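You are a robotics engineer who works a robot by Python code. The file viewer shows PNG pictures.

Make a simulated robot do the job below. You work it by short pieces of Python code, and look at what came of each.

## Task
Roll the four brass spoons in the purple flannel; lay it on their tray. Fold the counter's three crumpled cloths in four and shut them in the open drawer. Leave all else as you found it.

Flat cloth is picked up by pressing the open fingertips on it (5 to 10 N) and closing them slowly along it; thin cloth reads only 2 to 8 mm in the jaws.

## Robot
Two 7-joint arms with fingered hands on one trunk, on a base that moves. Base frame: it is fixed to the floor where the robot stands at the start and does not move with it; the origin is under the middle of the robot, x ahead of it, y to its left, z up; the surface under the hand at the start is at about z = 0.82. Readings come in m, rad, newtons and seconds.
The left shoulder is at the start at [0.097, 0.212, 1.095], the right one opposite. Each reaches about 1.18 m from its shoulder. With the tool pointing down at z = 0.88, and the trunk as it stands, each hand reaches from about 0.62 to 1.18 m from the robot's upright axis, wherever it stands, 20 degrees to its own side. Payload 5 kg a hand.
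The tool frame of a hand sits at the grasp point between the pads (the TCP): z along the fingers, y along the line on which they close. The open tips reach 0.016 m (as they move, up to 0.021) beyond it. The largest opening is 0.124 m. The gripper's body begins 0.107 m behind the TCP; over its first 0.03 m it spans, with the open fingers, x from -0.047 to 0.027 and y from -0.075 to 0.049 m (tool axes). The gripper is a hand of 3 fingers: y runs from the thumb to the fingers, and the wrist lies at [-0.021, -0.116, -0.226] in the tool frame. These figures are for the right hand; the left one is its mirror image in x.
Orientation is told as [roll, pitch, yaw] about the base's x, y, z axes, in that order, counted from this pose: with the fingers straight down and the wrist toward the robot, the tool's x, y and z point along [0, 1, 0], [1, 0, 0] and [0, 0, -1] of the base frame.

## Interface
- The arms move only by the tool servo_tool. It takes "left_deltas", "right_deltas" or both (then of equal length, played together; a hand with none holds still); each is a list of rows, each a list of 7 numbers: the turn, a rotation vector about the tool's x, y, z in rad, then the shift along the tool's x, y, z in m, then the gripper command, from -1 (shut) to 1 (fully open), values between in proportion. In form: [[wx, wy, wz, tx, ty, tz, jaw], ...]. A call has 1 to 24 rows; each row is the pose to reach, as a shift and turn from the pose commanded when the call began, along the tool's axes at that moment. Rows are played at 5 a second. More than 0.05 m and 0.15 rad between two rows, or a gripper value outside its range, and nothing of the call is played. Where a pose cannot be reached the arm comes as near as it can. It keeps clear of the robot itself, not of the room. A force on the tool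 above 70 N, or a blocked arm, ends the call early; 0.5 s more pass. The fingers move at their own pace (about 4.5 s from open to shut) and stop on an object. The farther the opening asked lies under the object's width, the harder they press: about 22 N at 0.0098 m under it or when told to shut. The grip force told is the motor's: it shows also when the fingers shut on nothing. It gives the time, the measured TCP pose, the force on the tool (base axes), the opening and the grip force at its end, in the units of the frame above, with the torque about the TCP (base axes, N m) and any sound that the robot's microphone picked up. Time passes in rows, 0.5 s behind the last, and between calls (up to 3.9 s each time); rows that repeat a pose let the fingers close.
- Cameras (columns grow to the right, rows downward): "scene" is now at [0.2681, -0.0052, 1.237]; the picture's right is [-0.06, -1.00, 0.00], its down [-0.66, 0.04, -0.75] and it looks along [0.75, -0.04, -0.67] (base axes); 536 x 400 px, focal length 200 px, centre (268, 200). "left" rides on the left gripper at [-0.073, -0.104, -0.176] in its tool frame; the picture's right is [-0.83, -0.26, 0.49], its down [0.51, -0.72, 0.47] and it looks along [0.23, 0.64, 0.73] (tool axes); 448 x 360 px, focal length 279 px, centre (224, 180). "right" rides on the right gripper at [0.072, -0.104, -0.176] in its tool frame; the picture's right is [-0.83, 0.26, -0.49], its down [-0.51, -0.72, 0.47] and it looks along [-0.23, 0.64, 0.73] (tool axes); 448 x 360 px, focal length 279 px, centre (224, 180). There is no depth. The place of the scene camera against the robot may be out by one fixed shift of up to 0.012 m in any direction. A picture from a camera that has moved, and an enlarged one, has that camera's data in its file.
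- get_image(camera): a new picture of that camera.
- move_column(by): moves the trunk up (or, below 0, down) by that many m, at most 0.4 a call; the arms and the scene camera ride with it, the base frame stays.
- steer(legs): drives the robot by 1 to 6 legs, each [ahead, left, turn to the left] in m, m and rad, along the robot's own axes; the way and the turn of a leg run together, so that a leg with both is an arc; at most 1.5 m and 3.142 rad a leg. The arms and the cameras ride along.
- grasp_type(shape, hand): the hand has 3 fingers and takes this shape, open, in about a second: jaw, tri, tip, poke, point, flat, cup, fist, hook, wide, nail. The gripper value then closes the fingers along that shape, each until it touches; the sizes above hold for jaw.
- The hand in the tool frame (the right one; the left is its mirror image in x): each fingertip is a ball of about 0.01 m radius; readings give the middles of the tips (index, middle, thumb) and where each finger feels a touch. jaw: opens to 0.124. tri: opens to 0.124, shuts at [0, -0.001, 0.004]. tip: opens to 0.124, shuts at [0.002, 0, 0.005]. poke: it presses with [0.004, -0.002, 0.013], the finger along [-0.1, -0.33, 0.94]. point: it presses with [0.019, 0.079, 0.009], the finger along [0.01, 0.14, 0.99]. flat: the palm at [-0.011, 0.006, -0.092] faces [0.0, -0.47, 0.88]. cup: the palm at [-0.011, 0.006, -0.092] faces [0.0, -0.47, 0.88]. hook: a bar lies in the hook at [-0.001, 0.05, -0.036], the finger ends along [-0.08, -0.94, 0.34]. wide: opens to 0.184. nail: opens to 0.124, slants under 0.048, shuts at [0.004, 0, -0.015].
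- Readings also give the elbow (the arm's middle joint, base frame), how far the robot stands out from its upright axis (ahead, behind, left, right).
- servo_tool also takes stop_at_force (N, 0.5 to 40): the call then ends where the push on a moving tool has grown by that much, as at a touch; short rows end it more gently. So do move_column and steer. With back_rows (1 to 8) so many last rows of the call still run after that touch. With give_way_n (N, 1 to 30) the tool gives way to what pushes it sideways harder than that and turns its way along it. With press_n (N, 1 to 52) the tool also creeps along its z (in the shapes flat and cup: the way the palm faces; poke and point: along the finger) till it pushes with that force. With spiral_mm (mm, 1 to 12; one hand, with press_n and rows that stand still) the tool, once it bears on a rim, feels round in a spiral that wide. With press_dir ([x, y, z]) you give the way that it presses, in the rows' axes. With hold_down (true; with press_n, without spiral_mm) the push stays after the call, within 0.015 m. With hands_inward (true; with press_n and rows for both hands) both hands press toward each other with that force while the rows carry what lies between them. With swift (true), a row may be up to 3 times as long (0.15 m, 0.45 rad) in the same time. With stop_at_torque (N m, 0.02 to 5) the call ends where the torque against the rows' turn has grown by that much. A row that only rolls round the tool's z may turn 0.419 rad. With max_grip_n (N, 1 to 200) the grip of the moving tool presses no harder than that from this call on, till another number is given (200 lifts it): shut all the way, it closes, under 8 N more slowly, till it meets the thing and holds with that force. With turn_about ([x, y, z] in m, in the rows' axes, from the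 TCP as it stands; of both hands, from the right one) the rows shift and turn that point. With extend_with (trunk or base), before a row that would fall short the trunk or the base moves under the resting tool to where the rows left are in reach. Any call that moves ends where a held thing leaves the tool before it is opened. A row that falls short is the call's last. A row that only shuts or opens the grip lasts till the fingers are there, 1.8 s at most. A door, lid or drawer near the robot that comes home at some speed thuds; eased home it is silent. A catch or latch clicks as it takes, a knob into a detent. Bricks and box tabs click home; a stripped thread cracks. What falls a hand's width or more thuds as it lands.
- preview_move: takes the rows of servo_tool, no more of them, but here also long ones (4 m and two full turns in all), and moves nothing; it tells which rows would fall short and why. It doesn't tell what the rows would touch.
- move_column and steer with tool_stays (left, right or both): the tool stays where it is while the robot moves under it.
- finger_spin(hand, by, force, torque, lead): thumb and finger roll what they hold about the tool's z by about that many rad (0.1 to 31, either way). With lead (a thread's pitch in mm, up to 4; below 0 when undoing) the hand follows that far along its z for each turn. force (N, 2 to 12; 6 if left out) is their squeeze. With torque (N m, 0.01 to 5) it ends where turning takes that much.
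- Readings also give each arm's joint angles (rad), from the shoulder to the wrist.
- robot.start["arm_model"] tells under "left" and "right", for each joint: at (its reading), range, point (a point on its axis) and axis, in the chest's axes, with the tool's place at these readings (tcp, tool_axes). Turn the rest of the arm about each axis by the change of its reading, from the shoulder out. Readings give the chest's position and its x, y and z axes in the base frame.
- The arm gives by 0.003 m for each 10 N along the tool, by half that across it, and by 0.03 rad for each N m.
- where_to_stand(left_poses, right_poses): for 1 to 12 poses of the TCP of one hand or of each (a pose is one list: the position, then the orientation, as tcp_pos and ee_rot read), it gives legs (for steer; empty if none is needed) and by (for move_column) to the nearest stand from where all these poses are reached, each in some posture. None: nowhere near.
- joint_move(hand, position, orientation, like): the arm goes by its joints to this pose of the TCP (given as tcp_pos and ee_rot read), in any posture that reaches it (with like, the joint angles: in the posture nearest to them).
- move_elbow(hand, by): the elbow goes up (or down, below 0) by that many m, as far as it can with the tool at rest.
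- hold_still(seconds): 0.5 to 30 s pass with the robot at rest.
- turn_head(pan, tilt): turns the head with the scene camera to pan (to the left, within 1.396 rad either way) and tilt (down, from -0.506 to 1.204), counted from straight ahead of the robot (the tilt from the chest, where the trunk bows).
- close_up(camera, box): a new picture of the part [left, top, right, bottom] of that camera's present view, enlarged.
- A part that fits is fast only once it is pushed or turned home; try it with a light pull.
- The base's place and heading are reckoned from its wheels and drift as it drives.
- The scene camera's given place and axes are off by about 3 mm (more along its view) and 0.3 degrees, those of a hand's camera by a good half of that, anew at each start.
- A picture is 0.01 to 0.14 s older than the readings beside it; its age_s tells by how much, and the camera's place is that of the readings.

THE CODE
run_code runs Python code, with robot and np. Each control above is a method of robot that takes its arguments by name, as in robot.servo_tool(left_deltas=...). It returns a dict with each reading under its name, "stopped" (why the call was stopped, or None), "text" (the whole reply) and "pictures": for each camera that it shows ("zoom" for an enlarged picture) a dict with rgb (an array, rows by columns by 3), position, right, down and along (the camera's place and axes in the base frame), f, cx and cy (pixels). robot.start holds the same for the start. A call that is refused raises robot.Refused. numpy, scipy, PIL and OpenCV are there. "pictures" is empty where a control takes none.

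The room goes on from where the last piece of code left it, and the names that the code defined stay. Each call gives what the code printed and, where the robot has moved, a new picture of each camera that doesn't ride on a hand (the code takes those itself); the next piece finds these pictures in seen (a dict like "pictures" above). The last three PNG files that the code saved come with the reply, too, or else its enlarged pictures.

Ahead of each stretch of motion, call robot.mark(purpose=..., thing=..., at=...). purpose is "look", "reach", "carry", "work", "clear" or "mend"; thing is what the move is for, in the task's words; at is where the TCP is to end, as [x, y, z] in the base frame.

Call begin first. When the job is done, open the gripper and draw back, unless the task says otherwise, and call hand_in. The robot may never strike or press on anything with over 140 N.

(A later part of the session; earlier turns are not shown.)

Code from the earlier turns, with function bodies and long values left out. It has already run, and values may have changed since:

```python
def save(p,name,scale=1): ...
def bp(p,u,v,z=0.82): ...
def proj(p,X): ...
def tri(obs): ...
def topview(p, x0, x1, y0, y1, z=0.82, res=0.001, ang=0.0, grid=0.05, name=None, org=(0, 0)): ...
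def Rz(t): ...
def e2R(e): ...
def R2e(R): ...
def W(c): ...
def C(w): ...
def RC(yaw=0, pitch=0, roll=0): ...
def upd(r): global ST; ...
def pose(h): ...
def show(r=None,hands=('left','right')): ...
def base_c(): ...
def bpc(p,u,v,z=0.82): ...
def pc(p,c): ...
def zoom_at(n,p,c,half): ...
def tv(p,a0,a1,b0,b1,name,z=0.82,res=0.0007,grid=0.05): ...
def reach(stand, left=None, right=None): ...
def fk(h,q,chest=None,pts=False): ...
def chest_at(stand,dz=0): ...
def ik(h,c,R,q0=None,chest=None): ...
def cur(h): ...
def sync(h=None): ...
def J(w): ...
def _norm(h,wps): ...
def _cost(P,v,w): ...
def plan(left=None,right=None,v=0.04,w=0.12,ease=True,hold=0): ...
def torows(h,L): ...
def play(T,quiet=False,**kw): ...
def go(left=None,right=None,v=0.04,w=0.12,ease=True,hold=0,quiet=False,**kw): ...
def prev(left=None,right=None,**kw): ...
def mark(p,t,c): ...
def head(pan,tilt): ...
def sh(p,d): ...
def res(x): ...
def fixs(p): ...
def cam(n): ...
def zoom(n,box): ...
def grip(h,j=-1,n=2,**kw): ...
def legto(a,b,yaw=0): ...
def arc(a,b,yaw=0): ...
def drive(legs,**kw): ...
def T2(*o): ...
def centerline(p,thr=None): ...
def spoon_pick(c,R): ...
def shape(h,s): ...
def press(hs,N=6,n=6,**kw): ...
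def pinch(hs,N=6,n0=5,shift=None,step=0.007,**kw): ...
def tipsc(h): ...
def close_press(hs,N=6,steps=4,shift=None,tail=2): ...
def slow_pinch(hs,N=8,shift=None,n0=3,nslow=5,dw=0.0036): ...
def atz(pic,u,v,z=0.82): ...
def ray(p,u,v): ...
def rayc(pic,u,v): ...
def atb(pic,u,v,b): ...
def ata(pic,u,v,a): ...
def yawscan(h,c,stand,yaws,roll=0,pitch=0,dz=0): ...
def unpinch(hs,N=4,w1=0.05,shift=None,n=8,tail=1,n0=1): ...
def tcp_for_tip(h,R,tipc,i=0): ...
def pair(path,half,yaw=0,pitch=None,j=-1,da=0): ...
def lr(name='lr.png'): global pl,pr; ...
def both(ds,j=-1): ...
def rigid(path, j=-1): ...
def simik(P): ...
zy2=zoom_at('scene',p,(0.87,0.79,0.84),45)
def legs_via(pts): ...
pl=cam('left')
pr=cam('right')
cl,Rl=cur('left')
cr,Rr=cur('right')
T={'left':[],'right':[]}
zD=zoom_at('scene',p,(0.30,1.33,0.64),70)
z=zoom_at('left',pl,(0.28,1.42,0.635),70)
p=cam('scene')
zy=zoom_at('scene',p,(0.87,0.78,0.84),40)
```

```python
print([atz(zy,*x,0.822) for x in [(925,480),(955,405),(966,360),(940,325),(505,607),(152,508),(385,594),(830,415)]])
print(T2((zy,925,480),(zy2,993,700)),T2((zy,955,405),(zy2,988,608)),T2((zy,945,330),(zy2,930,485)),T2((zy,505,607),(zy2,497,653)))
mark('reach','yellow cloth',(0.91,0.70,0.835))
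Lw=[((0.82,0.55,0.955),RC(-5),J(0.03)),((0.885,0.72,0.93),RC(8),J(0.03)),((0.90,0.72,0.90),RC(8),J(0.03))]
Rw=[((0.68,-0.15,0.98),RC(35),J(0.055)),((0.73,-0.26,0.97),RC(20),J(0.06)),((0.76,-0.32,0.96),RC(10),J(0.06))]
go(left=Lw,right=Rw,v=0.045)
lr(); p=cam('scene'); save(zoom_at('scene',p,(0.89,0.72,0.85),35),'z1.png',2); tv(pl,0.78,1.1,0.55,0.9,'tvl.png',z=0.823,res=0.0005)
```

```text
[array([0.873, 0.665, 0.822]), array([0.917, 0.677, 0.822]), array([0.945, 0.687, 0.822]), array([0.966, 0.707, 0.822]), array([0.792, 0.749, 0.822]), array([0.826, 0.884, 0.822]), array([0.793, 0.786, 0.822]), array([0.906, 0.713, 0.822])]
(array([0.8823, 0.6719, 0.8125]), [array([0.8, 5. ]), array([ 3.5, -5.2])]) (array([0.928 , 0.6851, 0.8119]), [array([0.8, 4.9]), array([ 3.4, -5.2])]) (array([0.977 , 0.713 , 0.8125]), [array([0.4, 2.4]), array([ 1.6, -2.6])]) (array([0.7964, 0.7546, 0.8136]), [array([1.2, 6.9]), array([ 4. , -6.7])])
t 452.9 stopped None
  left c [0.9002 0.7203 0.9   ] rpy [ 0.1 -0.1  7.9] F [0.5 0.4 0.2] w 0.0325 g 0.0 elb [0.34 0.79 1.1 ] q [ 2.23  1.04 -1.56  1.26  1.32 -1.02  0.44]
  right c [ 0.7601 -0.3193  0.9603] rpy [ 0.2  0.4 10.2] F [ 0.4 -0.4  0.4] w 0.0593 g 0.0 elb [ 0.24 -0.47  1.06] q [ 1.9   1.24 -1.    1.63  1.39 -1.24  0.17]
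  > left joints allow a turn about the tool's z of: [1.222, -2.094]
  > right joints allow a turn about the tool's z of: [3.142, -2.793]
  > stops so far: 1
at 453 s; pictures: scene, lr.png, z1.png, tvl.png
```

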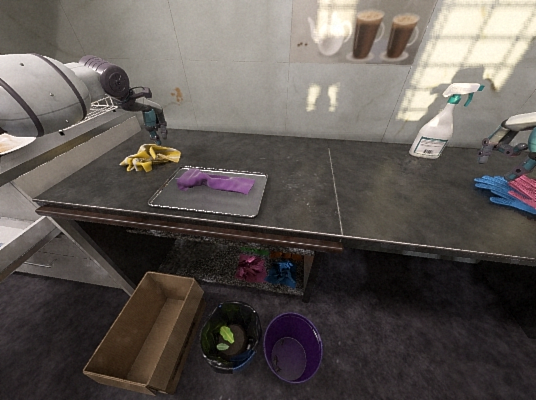

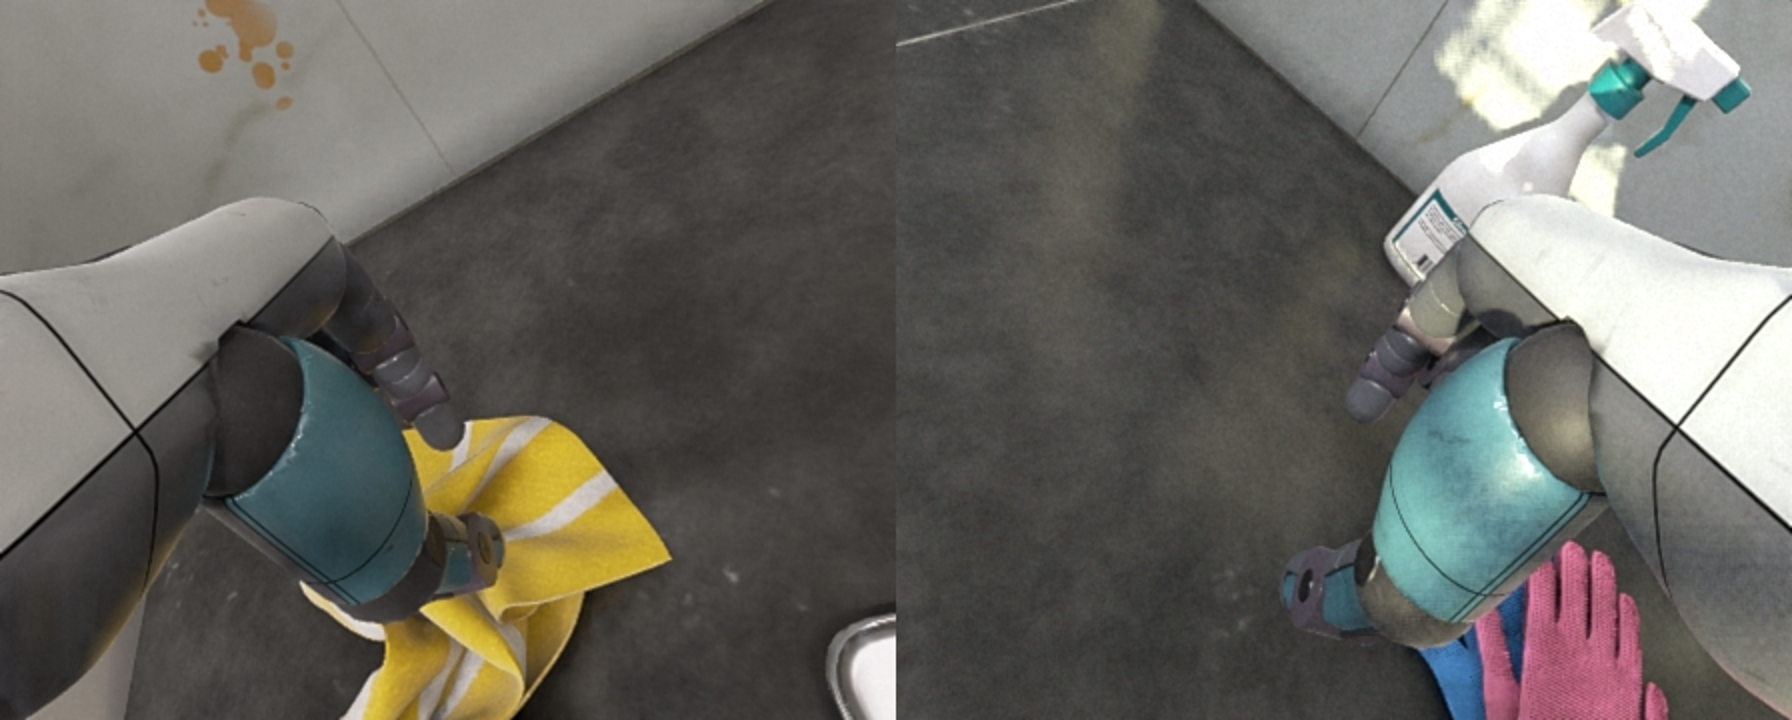

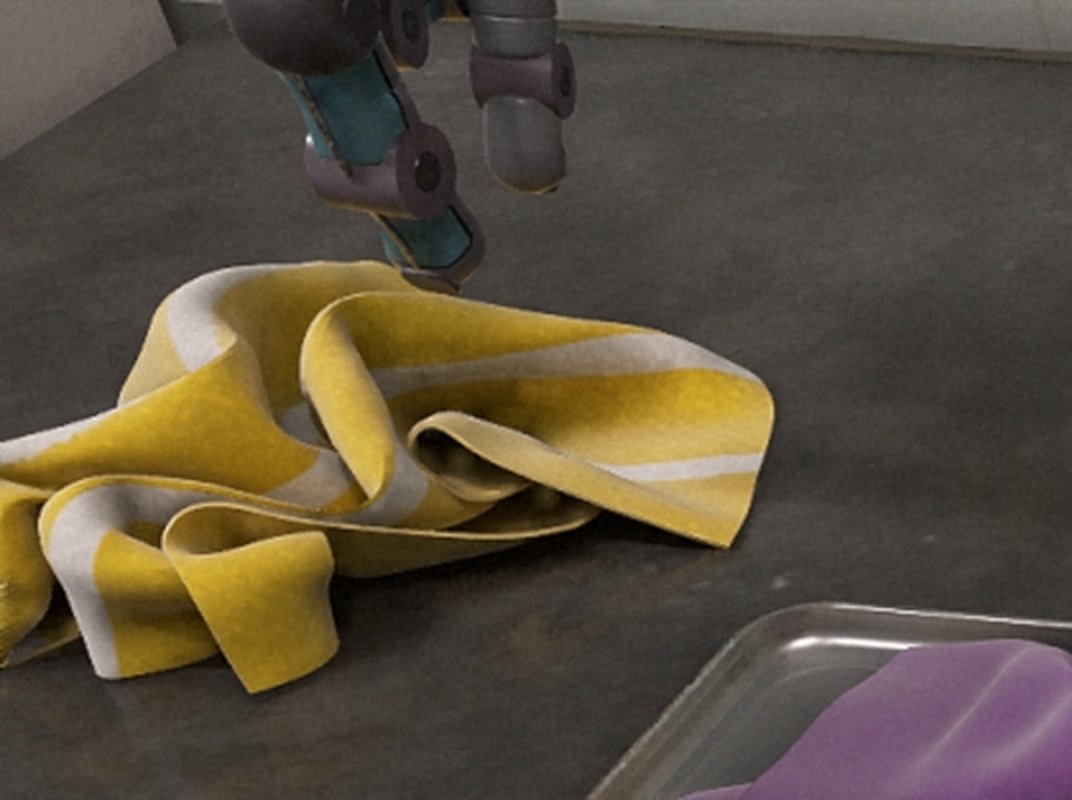

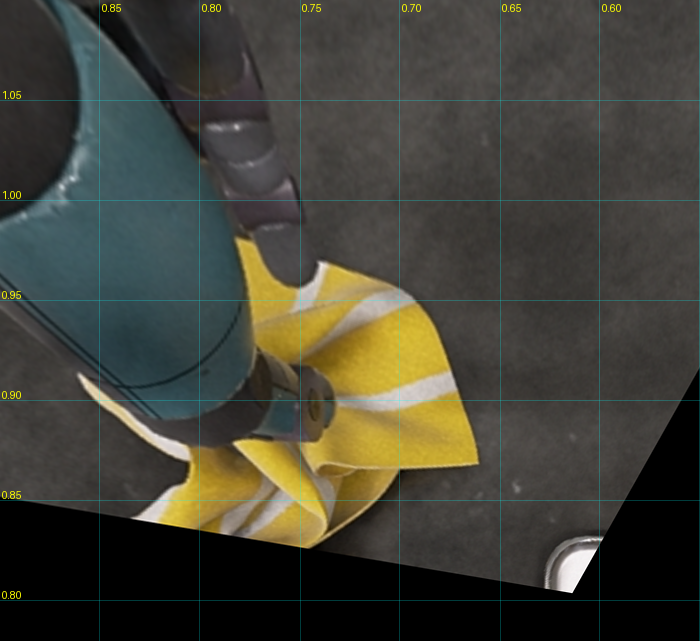

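```python
j=J(0.03)
go(left=[((0.905,0.688,0.865),RC(15),j),((0.905,0.684,0.836),RC(17),j)],v=0.025,quiet=True)
press(['left'],N=5,n=4)
z0=cur('left')[0][2]
mark('work','yellow cloth',(0.79,-0.16,0.833))
Lw=[((0.975,0.61,z0),RC(15),j),((1.005,0.45,z0),RC(10),j),((0.98,0.22,z0),RC(3),j),((0.88,0.0,z0),RC(-3),j),((0.78,-0.15,z0),RC(-5),j)]
Rw=None
prev(left=Lw)
go(left=Lw,v=0.036,press_n=5)
p=cam('scene'); z1=zoom_at('scene',p,(0.87,0.02,0.83),80); save(z1,'z1.png',2); lr()
```

```text
t 455.5 stopped None
  left c [0.9051 0.6836 0.8314] rpy [-0.1  0.1 16.9] F [0.2 0.1 3.9] w 0.0298 g 3.0 elb [0.36 0.78 1.09] q [ 2.18  1.01 -1.62  1.32  1.15 -1.    0.76]
  > left joints allow a turn about the tool's z of: [1.571, -1.92]
  > stops so far: 1
24 rows: every row is in reach
left fingertips at the last pose, as now bent (base frame): [[0.71, -0.402, 0.824], [0.694, -0.379, 0.89], [0.674, -0.384, 0.826]]
t 462.1 stopped None
  left c [ 0.7809 -0.1496  0.8328] rpy [ 0.  -0.2 -4.8] F [1.5 0.8 5.1] w 0.0265 g 0.5 elb [0.53 0.3  1.02] q [ 2.04 -0.12 -1.43  1.24  0.75 -1.47  1.26]
  > left_touch: [[-0.0053, 0.0239, 0.0167], -, -]
  > left joints allow a turn about the tool's z of: [2.094, -0.873]
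  > stops so far: 1
at 462 s; pictures: scene, z1.png, lr.png
```

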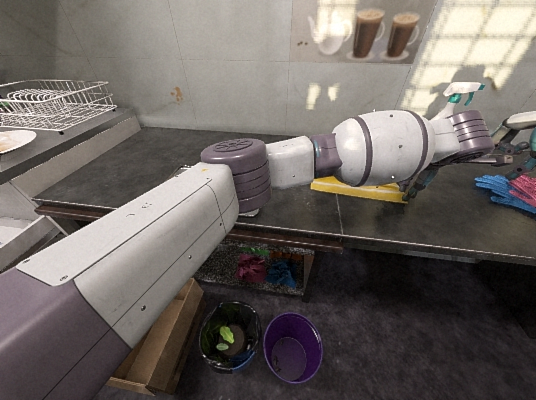

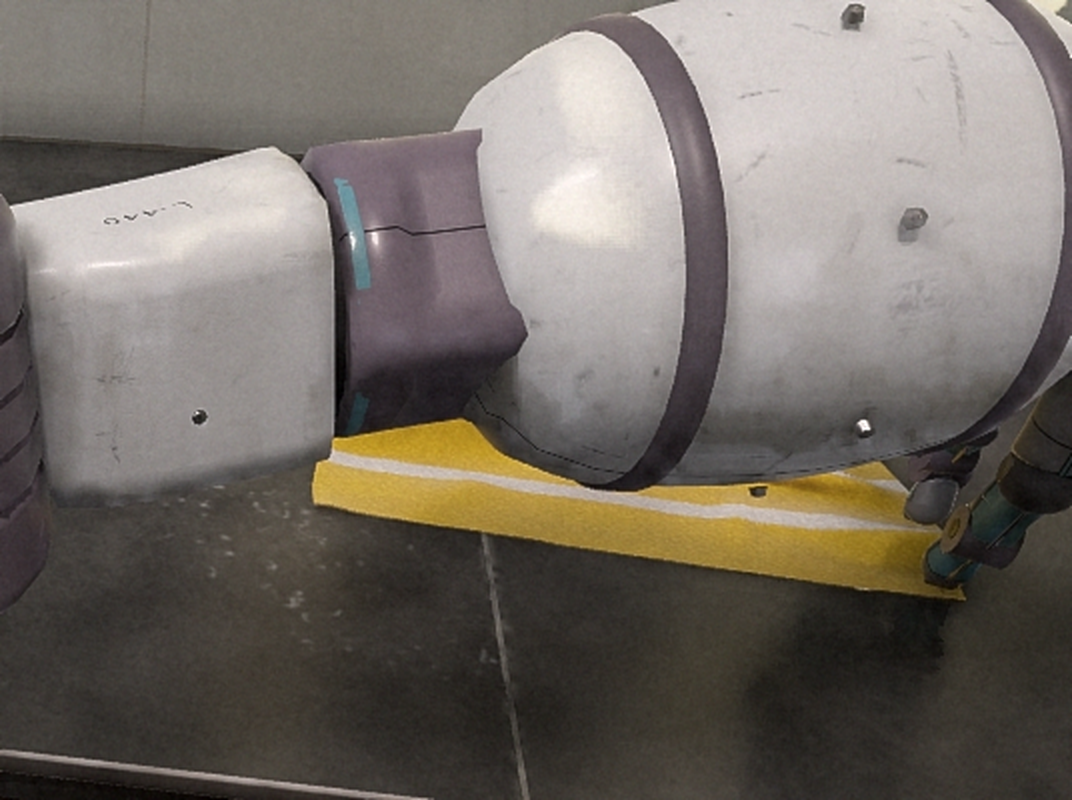

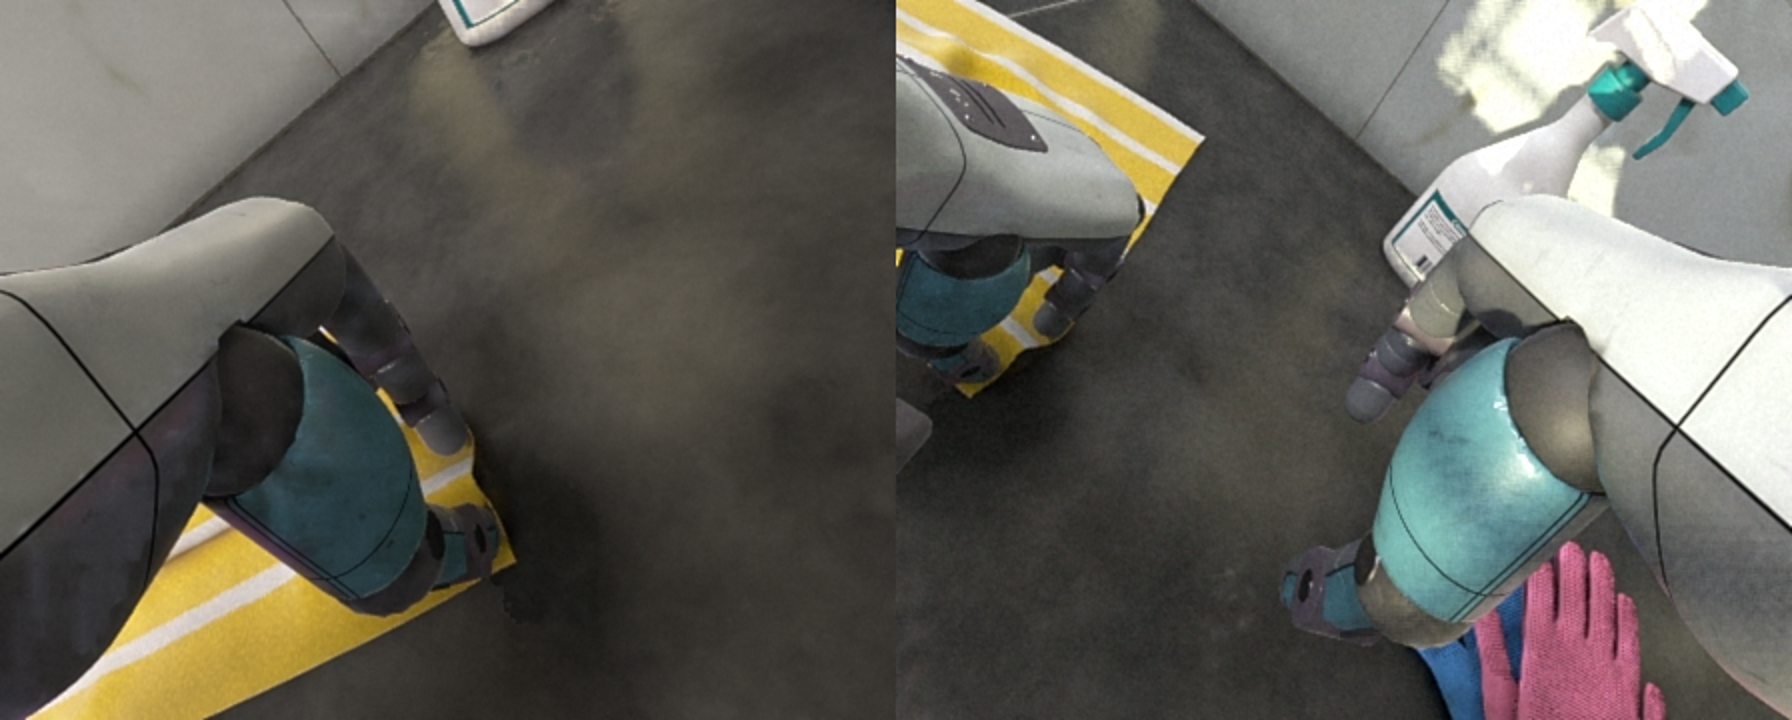

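```python
print([atz(z1,*x,0.822) for x in [(314,503),(966,600),(330,455)]], atz(pr,1205-896,139,0.822))
cl,Rl=cur('left')
mark('reach','yellow cloth',(0.89,0.15,0.835))
go(left=[(cl+[0,0.003,0.035],Rl,J(0.04)),((0.84,0.03,0.91),RC(0),J(0.055)),((0.88,0.18,0.90),RC(0),J(0.06))],
   right=[((0.77,-0.31,0.955),RC(9),J(0.06)),((0.83,-0.24,0.93),RC(8),J(0.06)),((0.87,-0.16,0.90),RC(8),J(0.06))],v=0.04)
p=cam('scene'); z1=zoom_at('scene',p,(0.9,0.0,0.83),65); save(z1,'z1.png',2); lr()
tv(z1,0.7,1.12,-0.22,0.25,'tv.png',z=0.822,res=0.0006)
```

```text
[array([0.771, 0.138, 0.822]), array([ 0.741, -0.157,  0.822]), array([0.814, 0.129, 0.822])] [ 1.027 -0.114  0.822]
t 464.7 stopped None
  left c [0.8805 0.1794 0.8969] rpy [ 0.2  0.3 -0.1] F [0.9 0.1 0.4] w 0.0588 g 0.0 elb [0.52 0.57 1.08] q [ 2.17  0.44 -1.46  1.49  0.97 -1.35  1.09]
  right c [ 0.8704 -0.1608  0.8998] rpy [-0.3 -0.2  7.9] F [ 0.3 -0.1  0.2] w 0.0593 g 0.1 elb [ 0.37 -0.39  1.03] q [ 1.94  0.92 -1.12  1.53  1.14 -1.21  0.42]
  > left joints allow a turn about the tool's z of: [2.269, -2.094]
  > right joints allow a turn about the tool's z of: [2.967, -2.094]
  > stops so far: 1
at 465 s; pictures: scene, z1.png, lr.png, tv.png
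```

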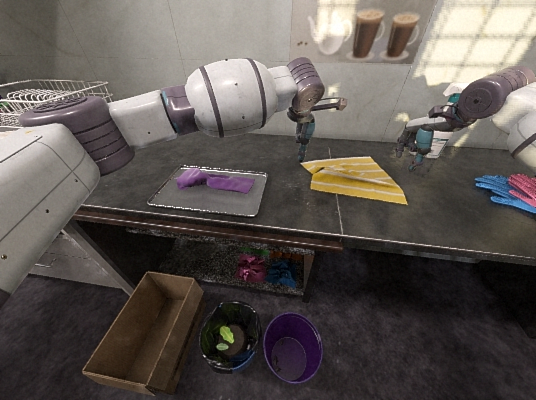

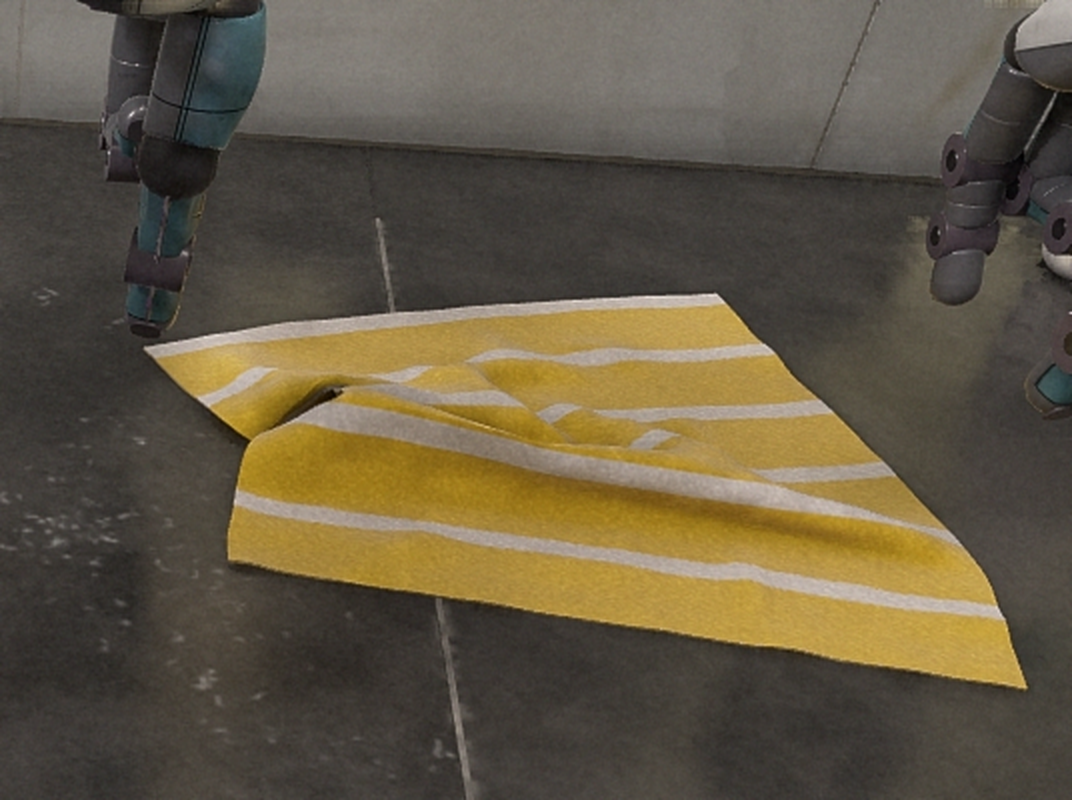

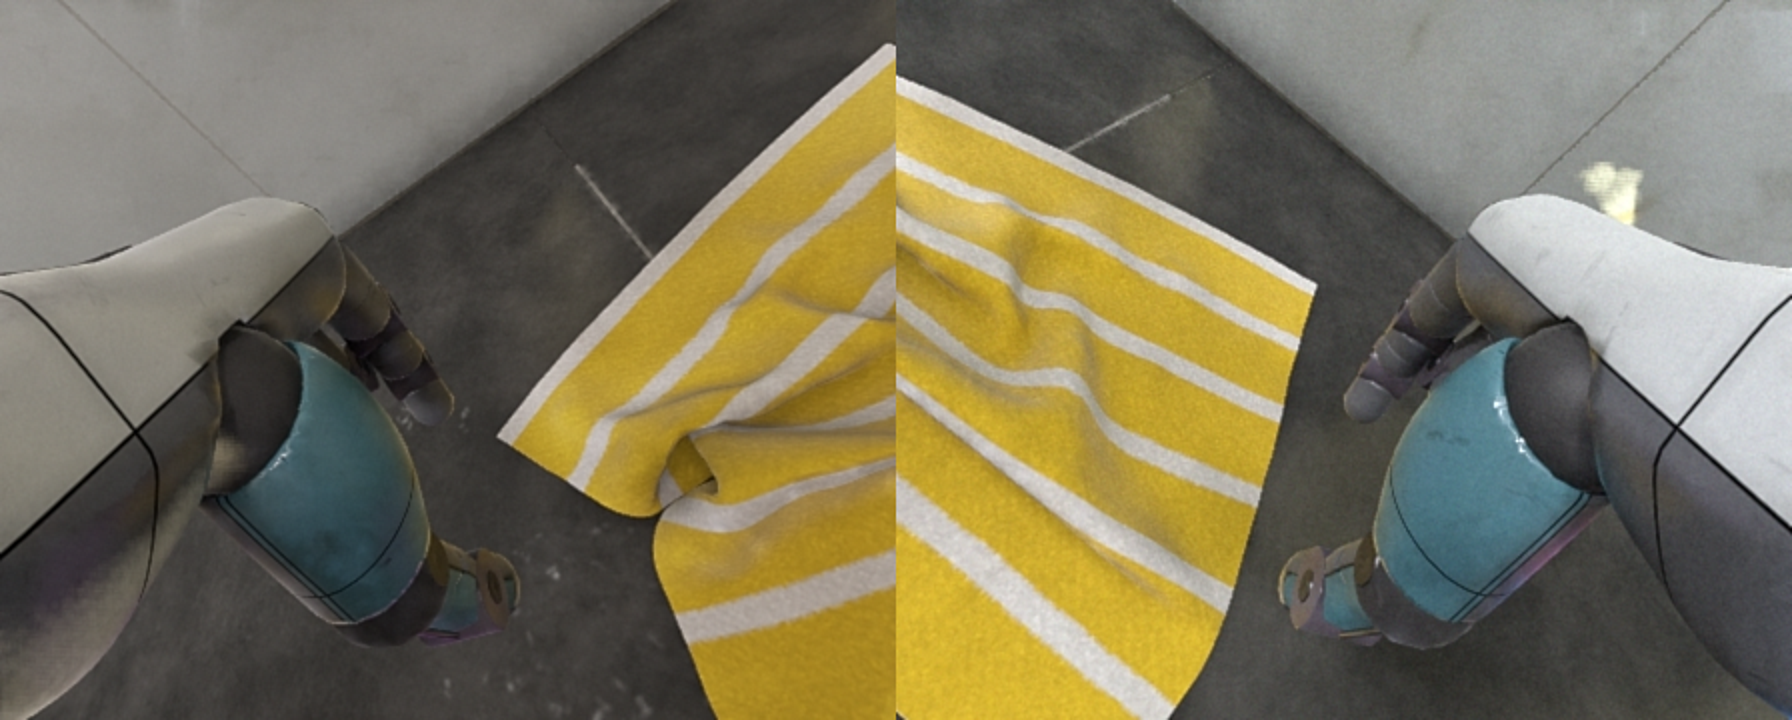

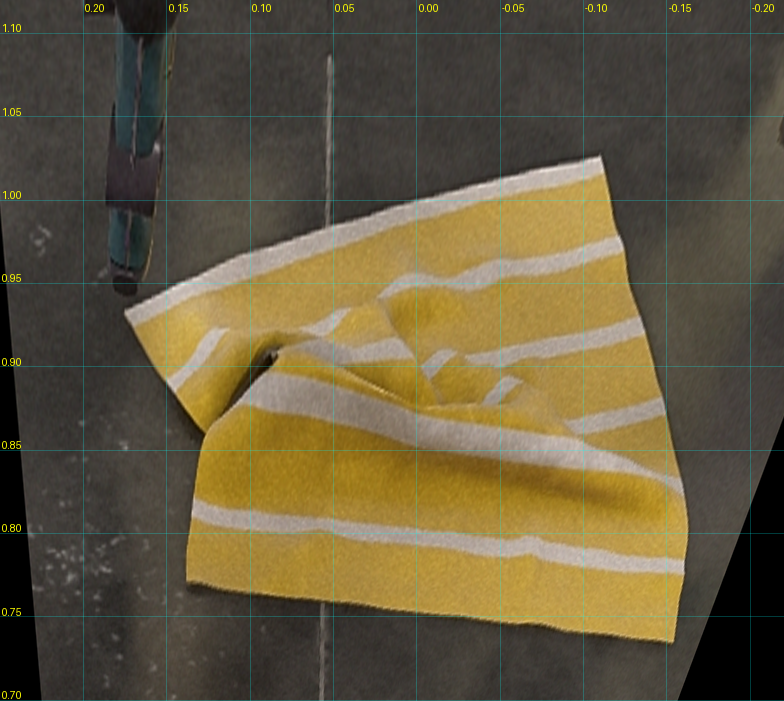

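```python
print([atz(pl,*x,0.822) for x in [(498,437),(690,643),(718,719),(655,545)]])
j=J(0.025)
mark('work','yellow cloth',(0.655,0.12,0.833))
go(left=[((0.84,0.15,0.895),RC(-2),J(0.04)),((0.806,0.126,0.865),RC(-3),j),((0.805,0.125,0.835),RC(-3),j)],v=0.016,quiet=True)
press(['left'],N=5,n=4)
cl,Rl=cur('left')
go(left=[((0.73,0.128,cl[2]),RC(3),j),((0.655,0.12,cl[2]),RC(10),j)],v=0.025,press_n=5)
p=cam('scene'); z1=zoom_at('scene',p,(0.84,0.0,0.83),75); save(z1,'z1.png',2); lr()
tv(z1,0.58,1.08,-0.22,0.25,'tv.png',z=0.822,res=0.0006)
```

```text
[array([0.931, 0.174, 0.822]), array([0.81 , 0.134, 0.822]), array([0.786, 0.137, 0.822]), array([0.847, 0.128, 0.822])]
t 468.0 stopped None
  left c [0.8046 0.1246 0.8326] rpy [-0.2 -0.3 -2.8] F [0.3 0.7 6. ] w 0.0241 g 0.0 elb [0.52 0.56 1.05] q [ 2.09  0.43 -1.51  1.68  0.87 -1.37  1.26]
  > left_touch: [-, -, [-0.0051, -0.0273, 0.0175]]
  > left joints allow a turn about the tool's z of: [3.665, -2.269]
  > stops so far: 1
t 470.1 stopped None
  left c [0.6553 0.1208 0.832 ] rpy [ 0.  -0.1  9.8] F [0.6 0.1 5.2] w 0.0185 g 1.9 elb [0.51 0.56 1.02] q [ 2.04  0.44 -1.48  2.04  0.81 -1.76  1.68]
  > left_touch: [[-0.0075, 0.0158, 0.0154], -, -]
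  > left joints allow a turn about the tool's z of: [4.538, -1.396]
  > stops so far: 1
at 470 s; pictures: scene, z1.png, lr.png, tv.png
```

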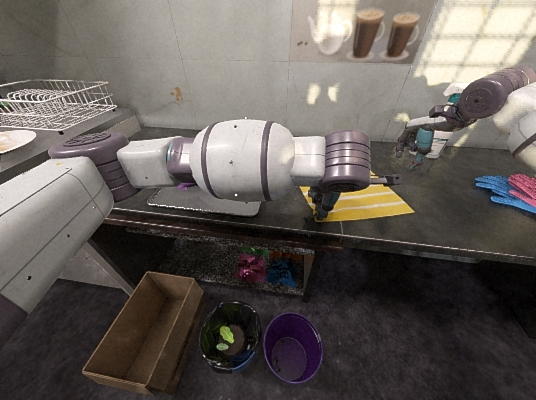

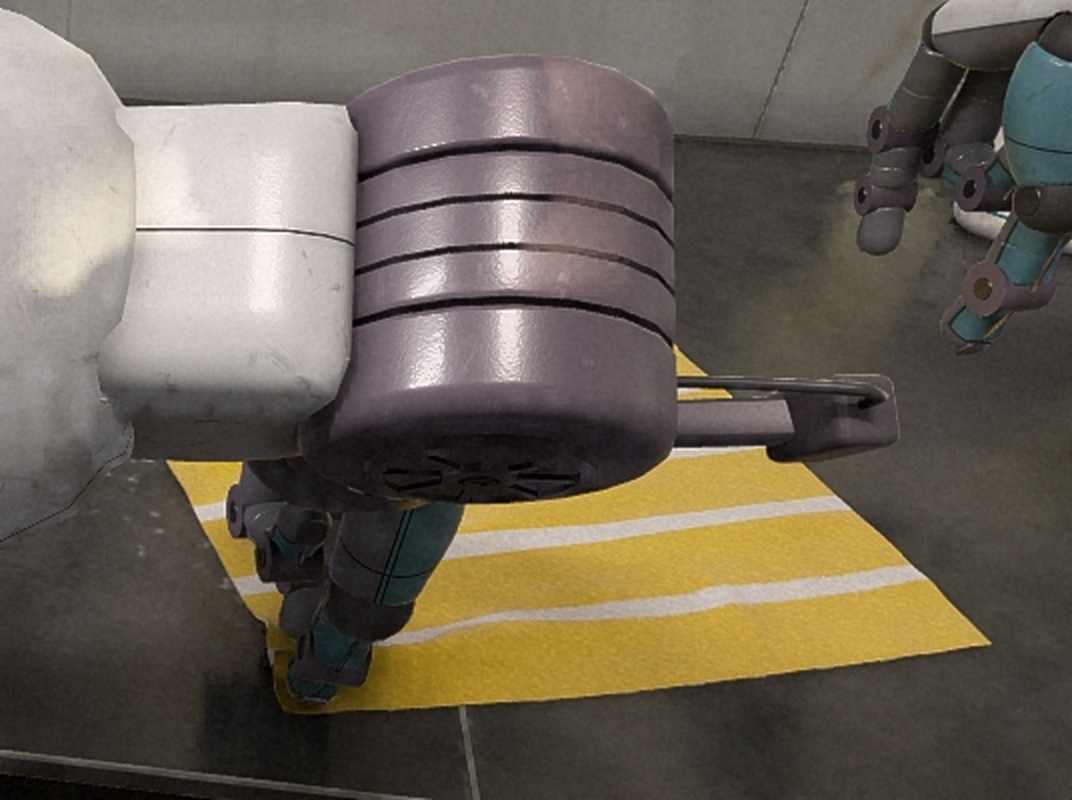

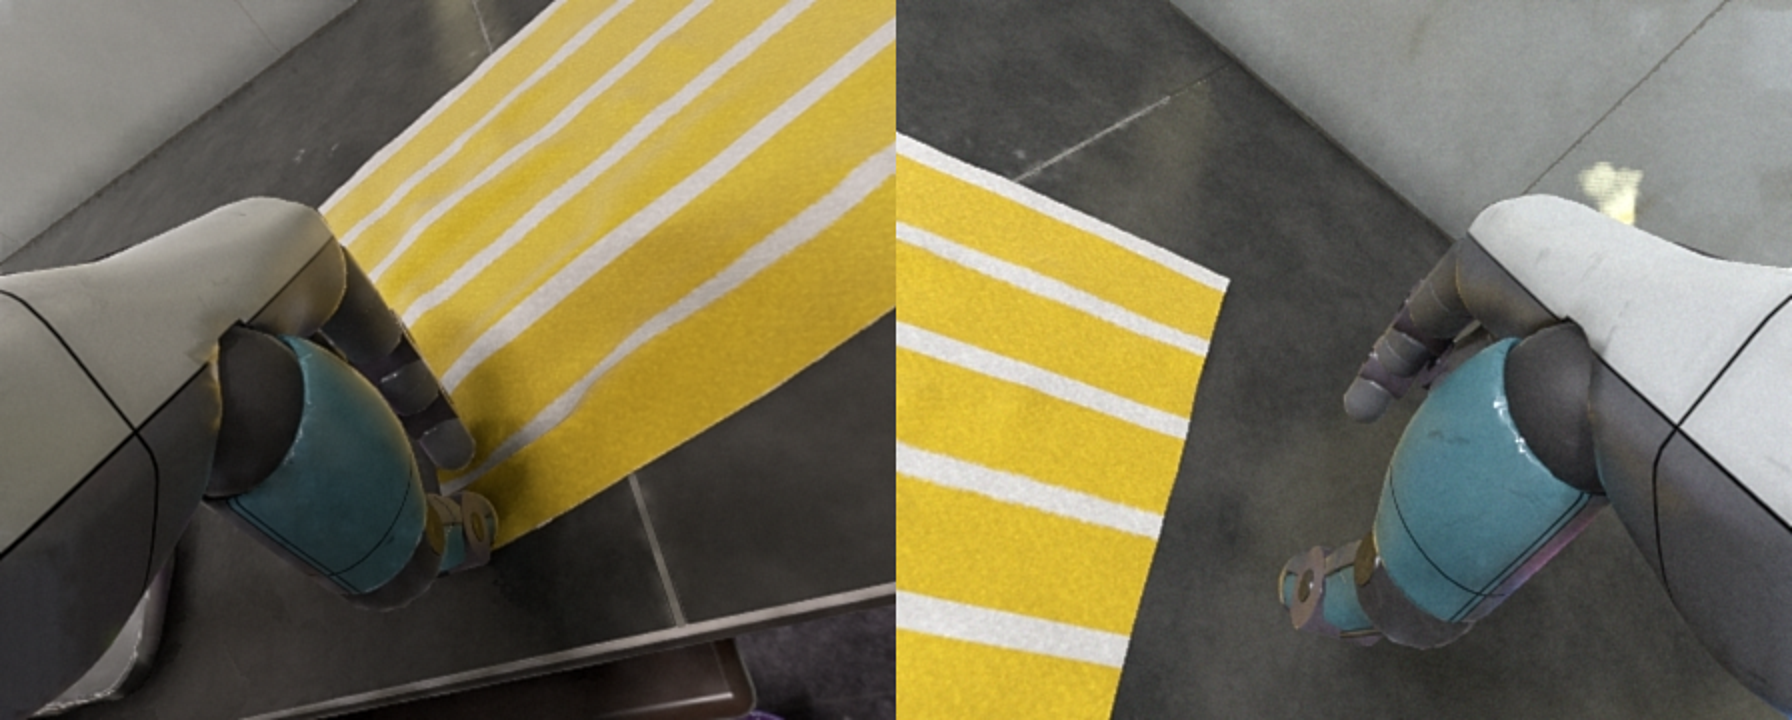

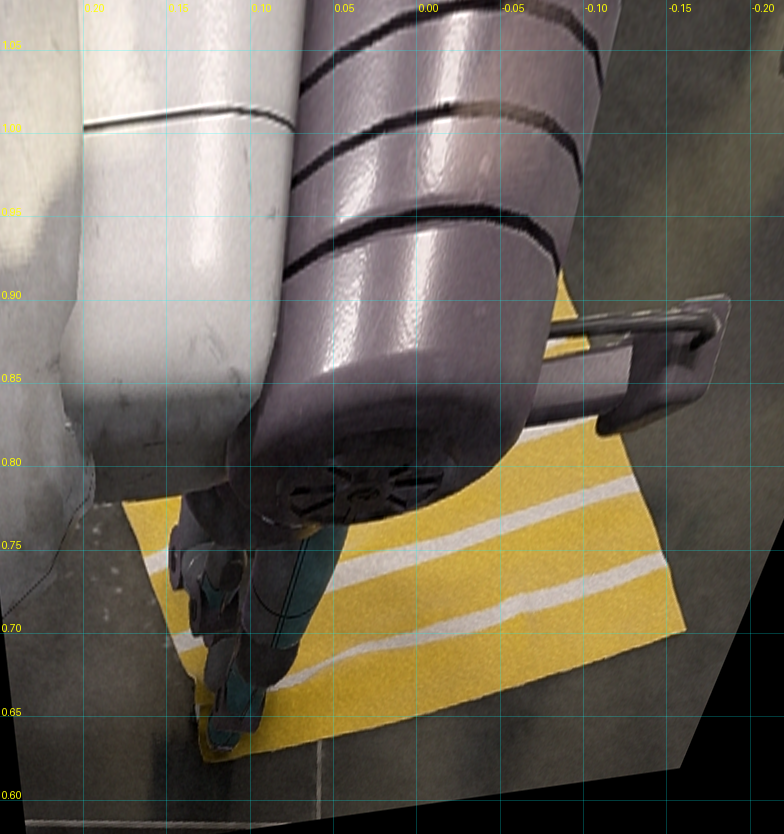

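```python
print([atz(pr,*x,0.823) for x in [(1229-896,281),(1163-896,516),(1130-896,636),(1190-896,417)]])
W0=0.056
eR=atz(pr,1163-896,516,0.823); u=np.array([np.sin(np.radians(-18)),np.cos(np.radians(18)),0]); print(eR,eR+0.30*u)
cRr=eR+0.012*u; cLl=np.array([0.745,0.164,0.823])-0.012*u
cl,Rl=cur('left')
mark('reach','yellow cloth',cLl+[0,0,0.012])
go(left=[(cl+[0.003,0,0.03],Rl,J(0.035)),((cLl[0]-0.02,cLl[1],0.88),RC(16),J(0.05)),((cLl[0],cLl[1],0.875),RC(18),J(W0))],
   right=[((0.862,-0.145,0.895),RC(11),J(W0)),((cRr[0]+0.005,cRr[1]-0.01,0.885),RC(16),J(W0)),((cRr[0],cRr[1],0.875),RC(18),J(W0))],v=0.02,hold=1)
lr(); tv(pr,0.7,1.02,-0.18,0.1,'tvr.png',z=0.823,res=0.0005); tv(pl,0.62,0.95,-0.05,0.27,'tvl.png',z=0.823,res=0.0005)
```

```text
[array([ 0.984, -0.069,  0.823]), array([ 0.848, -0.117,  0.823]), array([ 0.803, -0.134,  0.823]), array([ 0.896, -0.1  ,  0.823])]
[ 0.848 -0.117  0.823] [0.7553 0.1683 0.823 ]
t 472.5 stopped None
  left c [0.7492 0.1523 0.8726] rpy [ 0.2  0.1 17.7] F [0.4 0.4 0.3] w 0.0539 g 0.2 elb [0.52 0.56 1.05] q [ 2.09  0.44 -1.43  1.82  0.85 -1.74  1.6 ]
  right c [ 0.8441 -0.1052  0.8762] rpy [ 0.  -0.1 18.1] F [ 0.3 -0.4  0.3] w 0.0554 g 0.2 elb [ 0.37 -0.39  1.01] q [ 1.89  0.91 -1.12  1.61  1.19 -1.17  0.33]
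  > left joints allow a turn about the tool's z of: [4.189, -1.571]
  > right joints allow a turn about the tool's z of: [2.967, -2.793]
  > stops so far: 1
at 472 s; pictures: scene, lr.png, tvr.png, tvl.png
```

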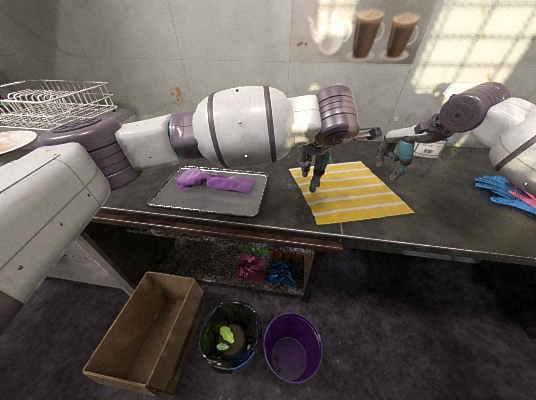

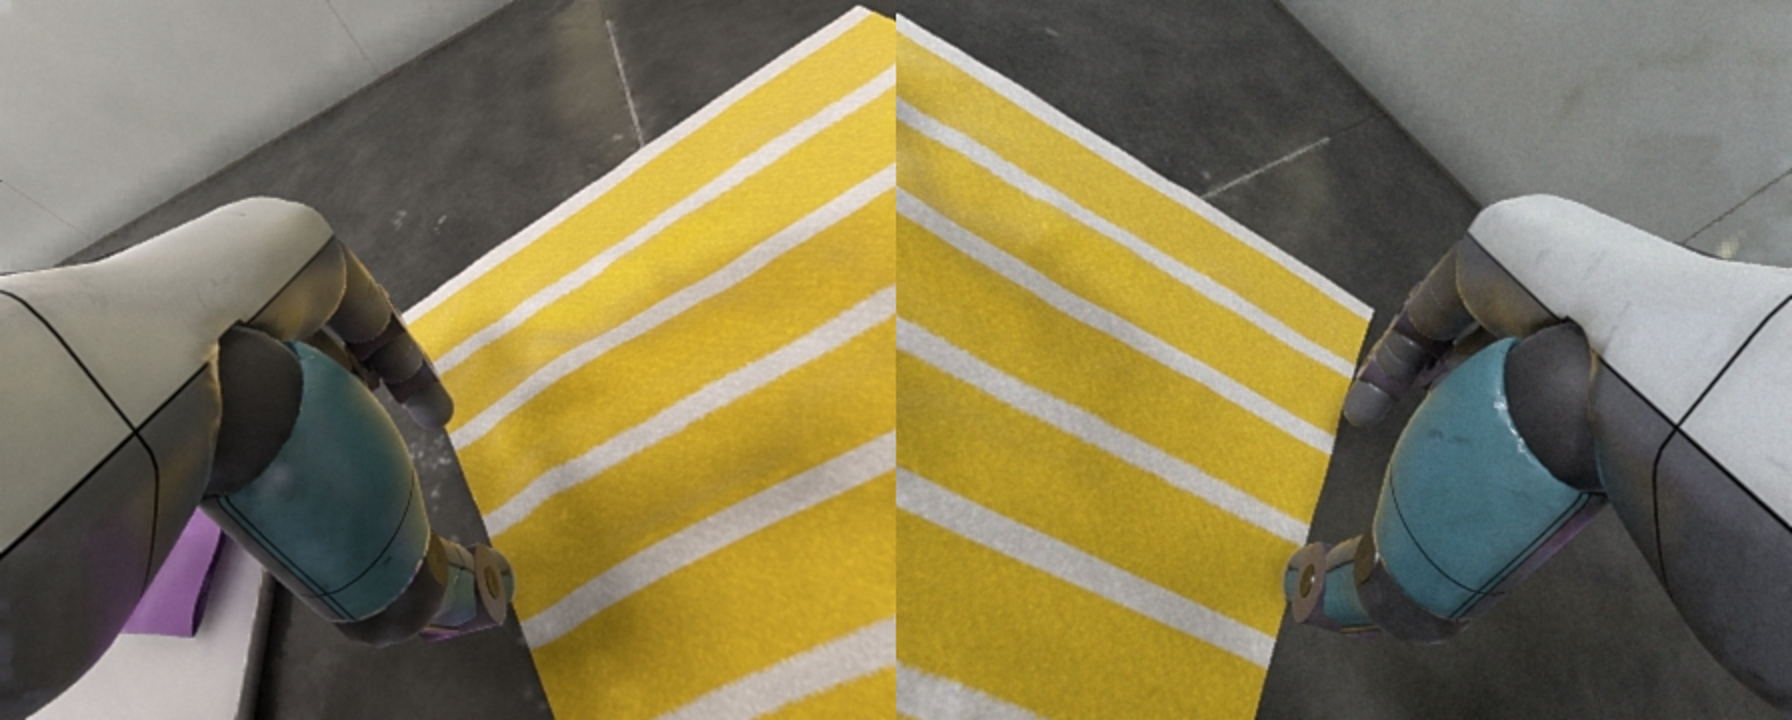

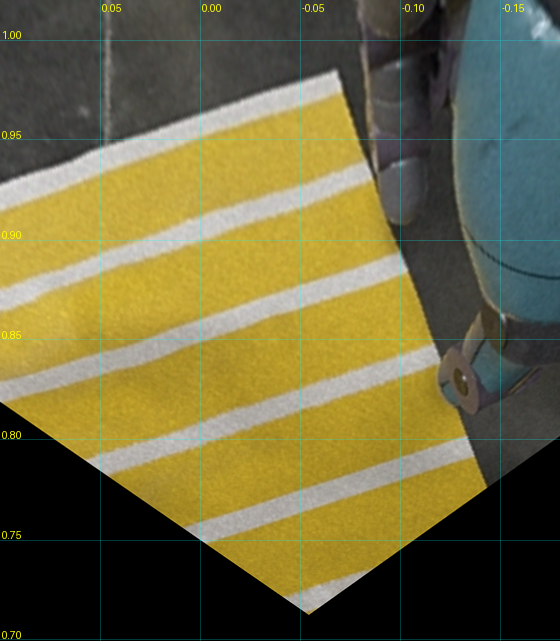

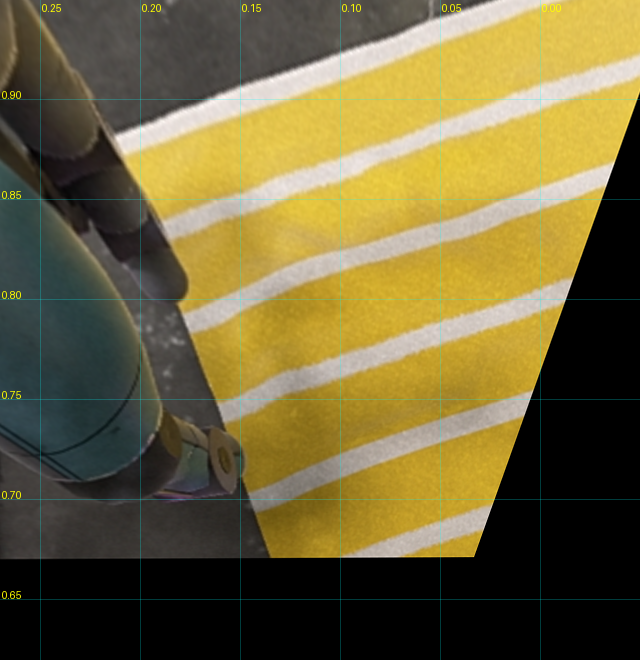

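```python
R19=RC(19)
go(left=[((0.750,0.149,0.85),R19,J(W0)),((0.750,0.149,0.835),R19,J(W0))],right=[((0.8425,-0.105,0.853),R19,J(W0)),((0.8425,-0.105,0.836),R19,J(W0))],v=0.02,quiet=True)
s=[-0.0236,-0.008,0]
slow_pinch(['left','right'],N=8,shift={'left':s,'right':s})
p=cam('scene'); z1=zoom_at('scene',p,(0.78,0.02,0.83),75); save(z1,'z3.png',2)
pl=cam('left'); pr=cam('right')
save(zoom_at('left',pl,cur('left')[0],100),'z1.png',2); save(zoom_at('right',pr,cur('right')[0],100),'z2.png',2)
```

```text
t 478.2 stopped None
  left c [0.7265 0.1425 0.8311] rpy [-0.5 -0.2 19.5] F [ 1.   3.2 10.2] w 0.0102 g 22.2 elb [0.52 0.56 1.02] q [ 2.04  0.42 -1.46  1.87  0.8  -1.75  1.69]
  right c [ 0.8204 -0.1114  0.8328] rpy [ 0.1 -0.7 18.8] F [3.7 1.  8.8] w 0.0126 g 21.6 elb [ 0.34 -0.4   0.99] q [ 1.81  0.96 -1.11  1.68  1.16 -1.1   0.35]
  > left_touch: [[-0.0103, 0.0099, 0.0147], -, -]
  > right_touch: [[0.0072, 0.0123, 0.0148], -, -]
  > left joints allow a turn about the tool's z of: [4.363, -1.396]
  > right joints allow a turn about the tool's z of: [2.793, -2.967]
  > stops so far: 1
at 480 s; pictures: scene, z3.png, z1.png, z2.png
```

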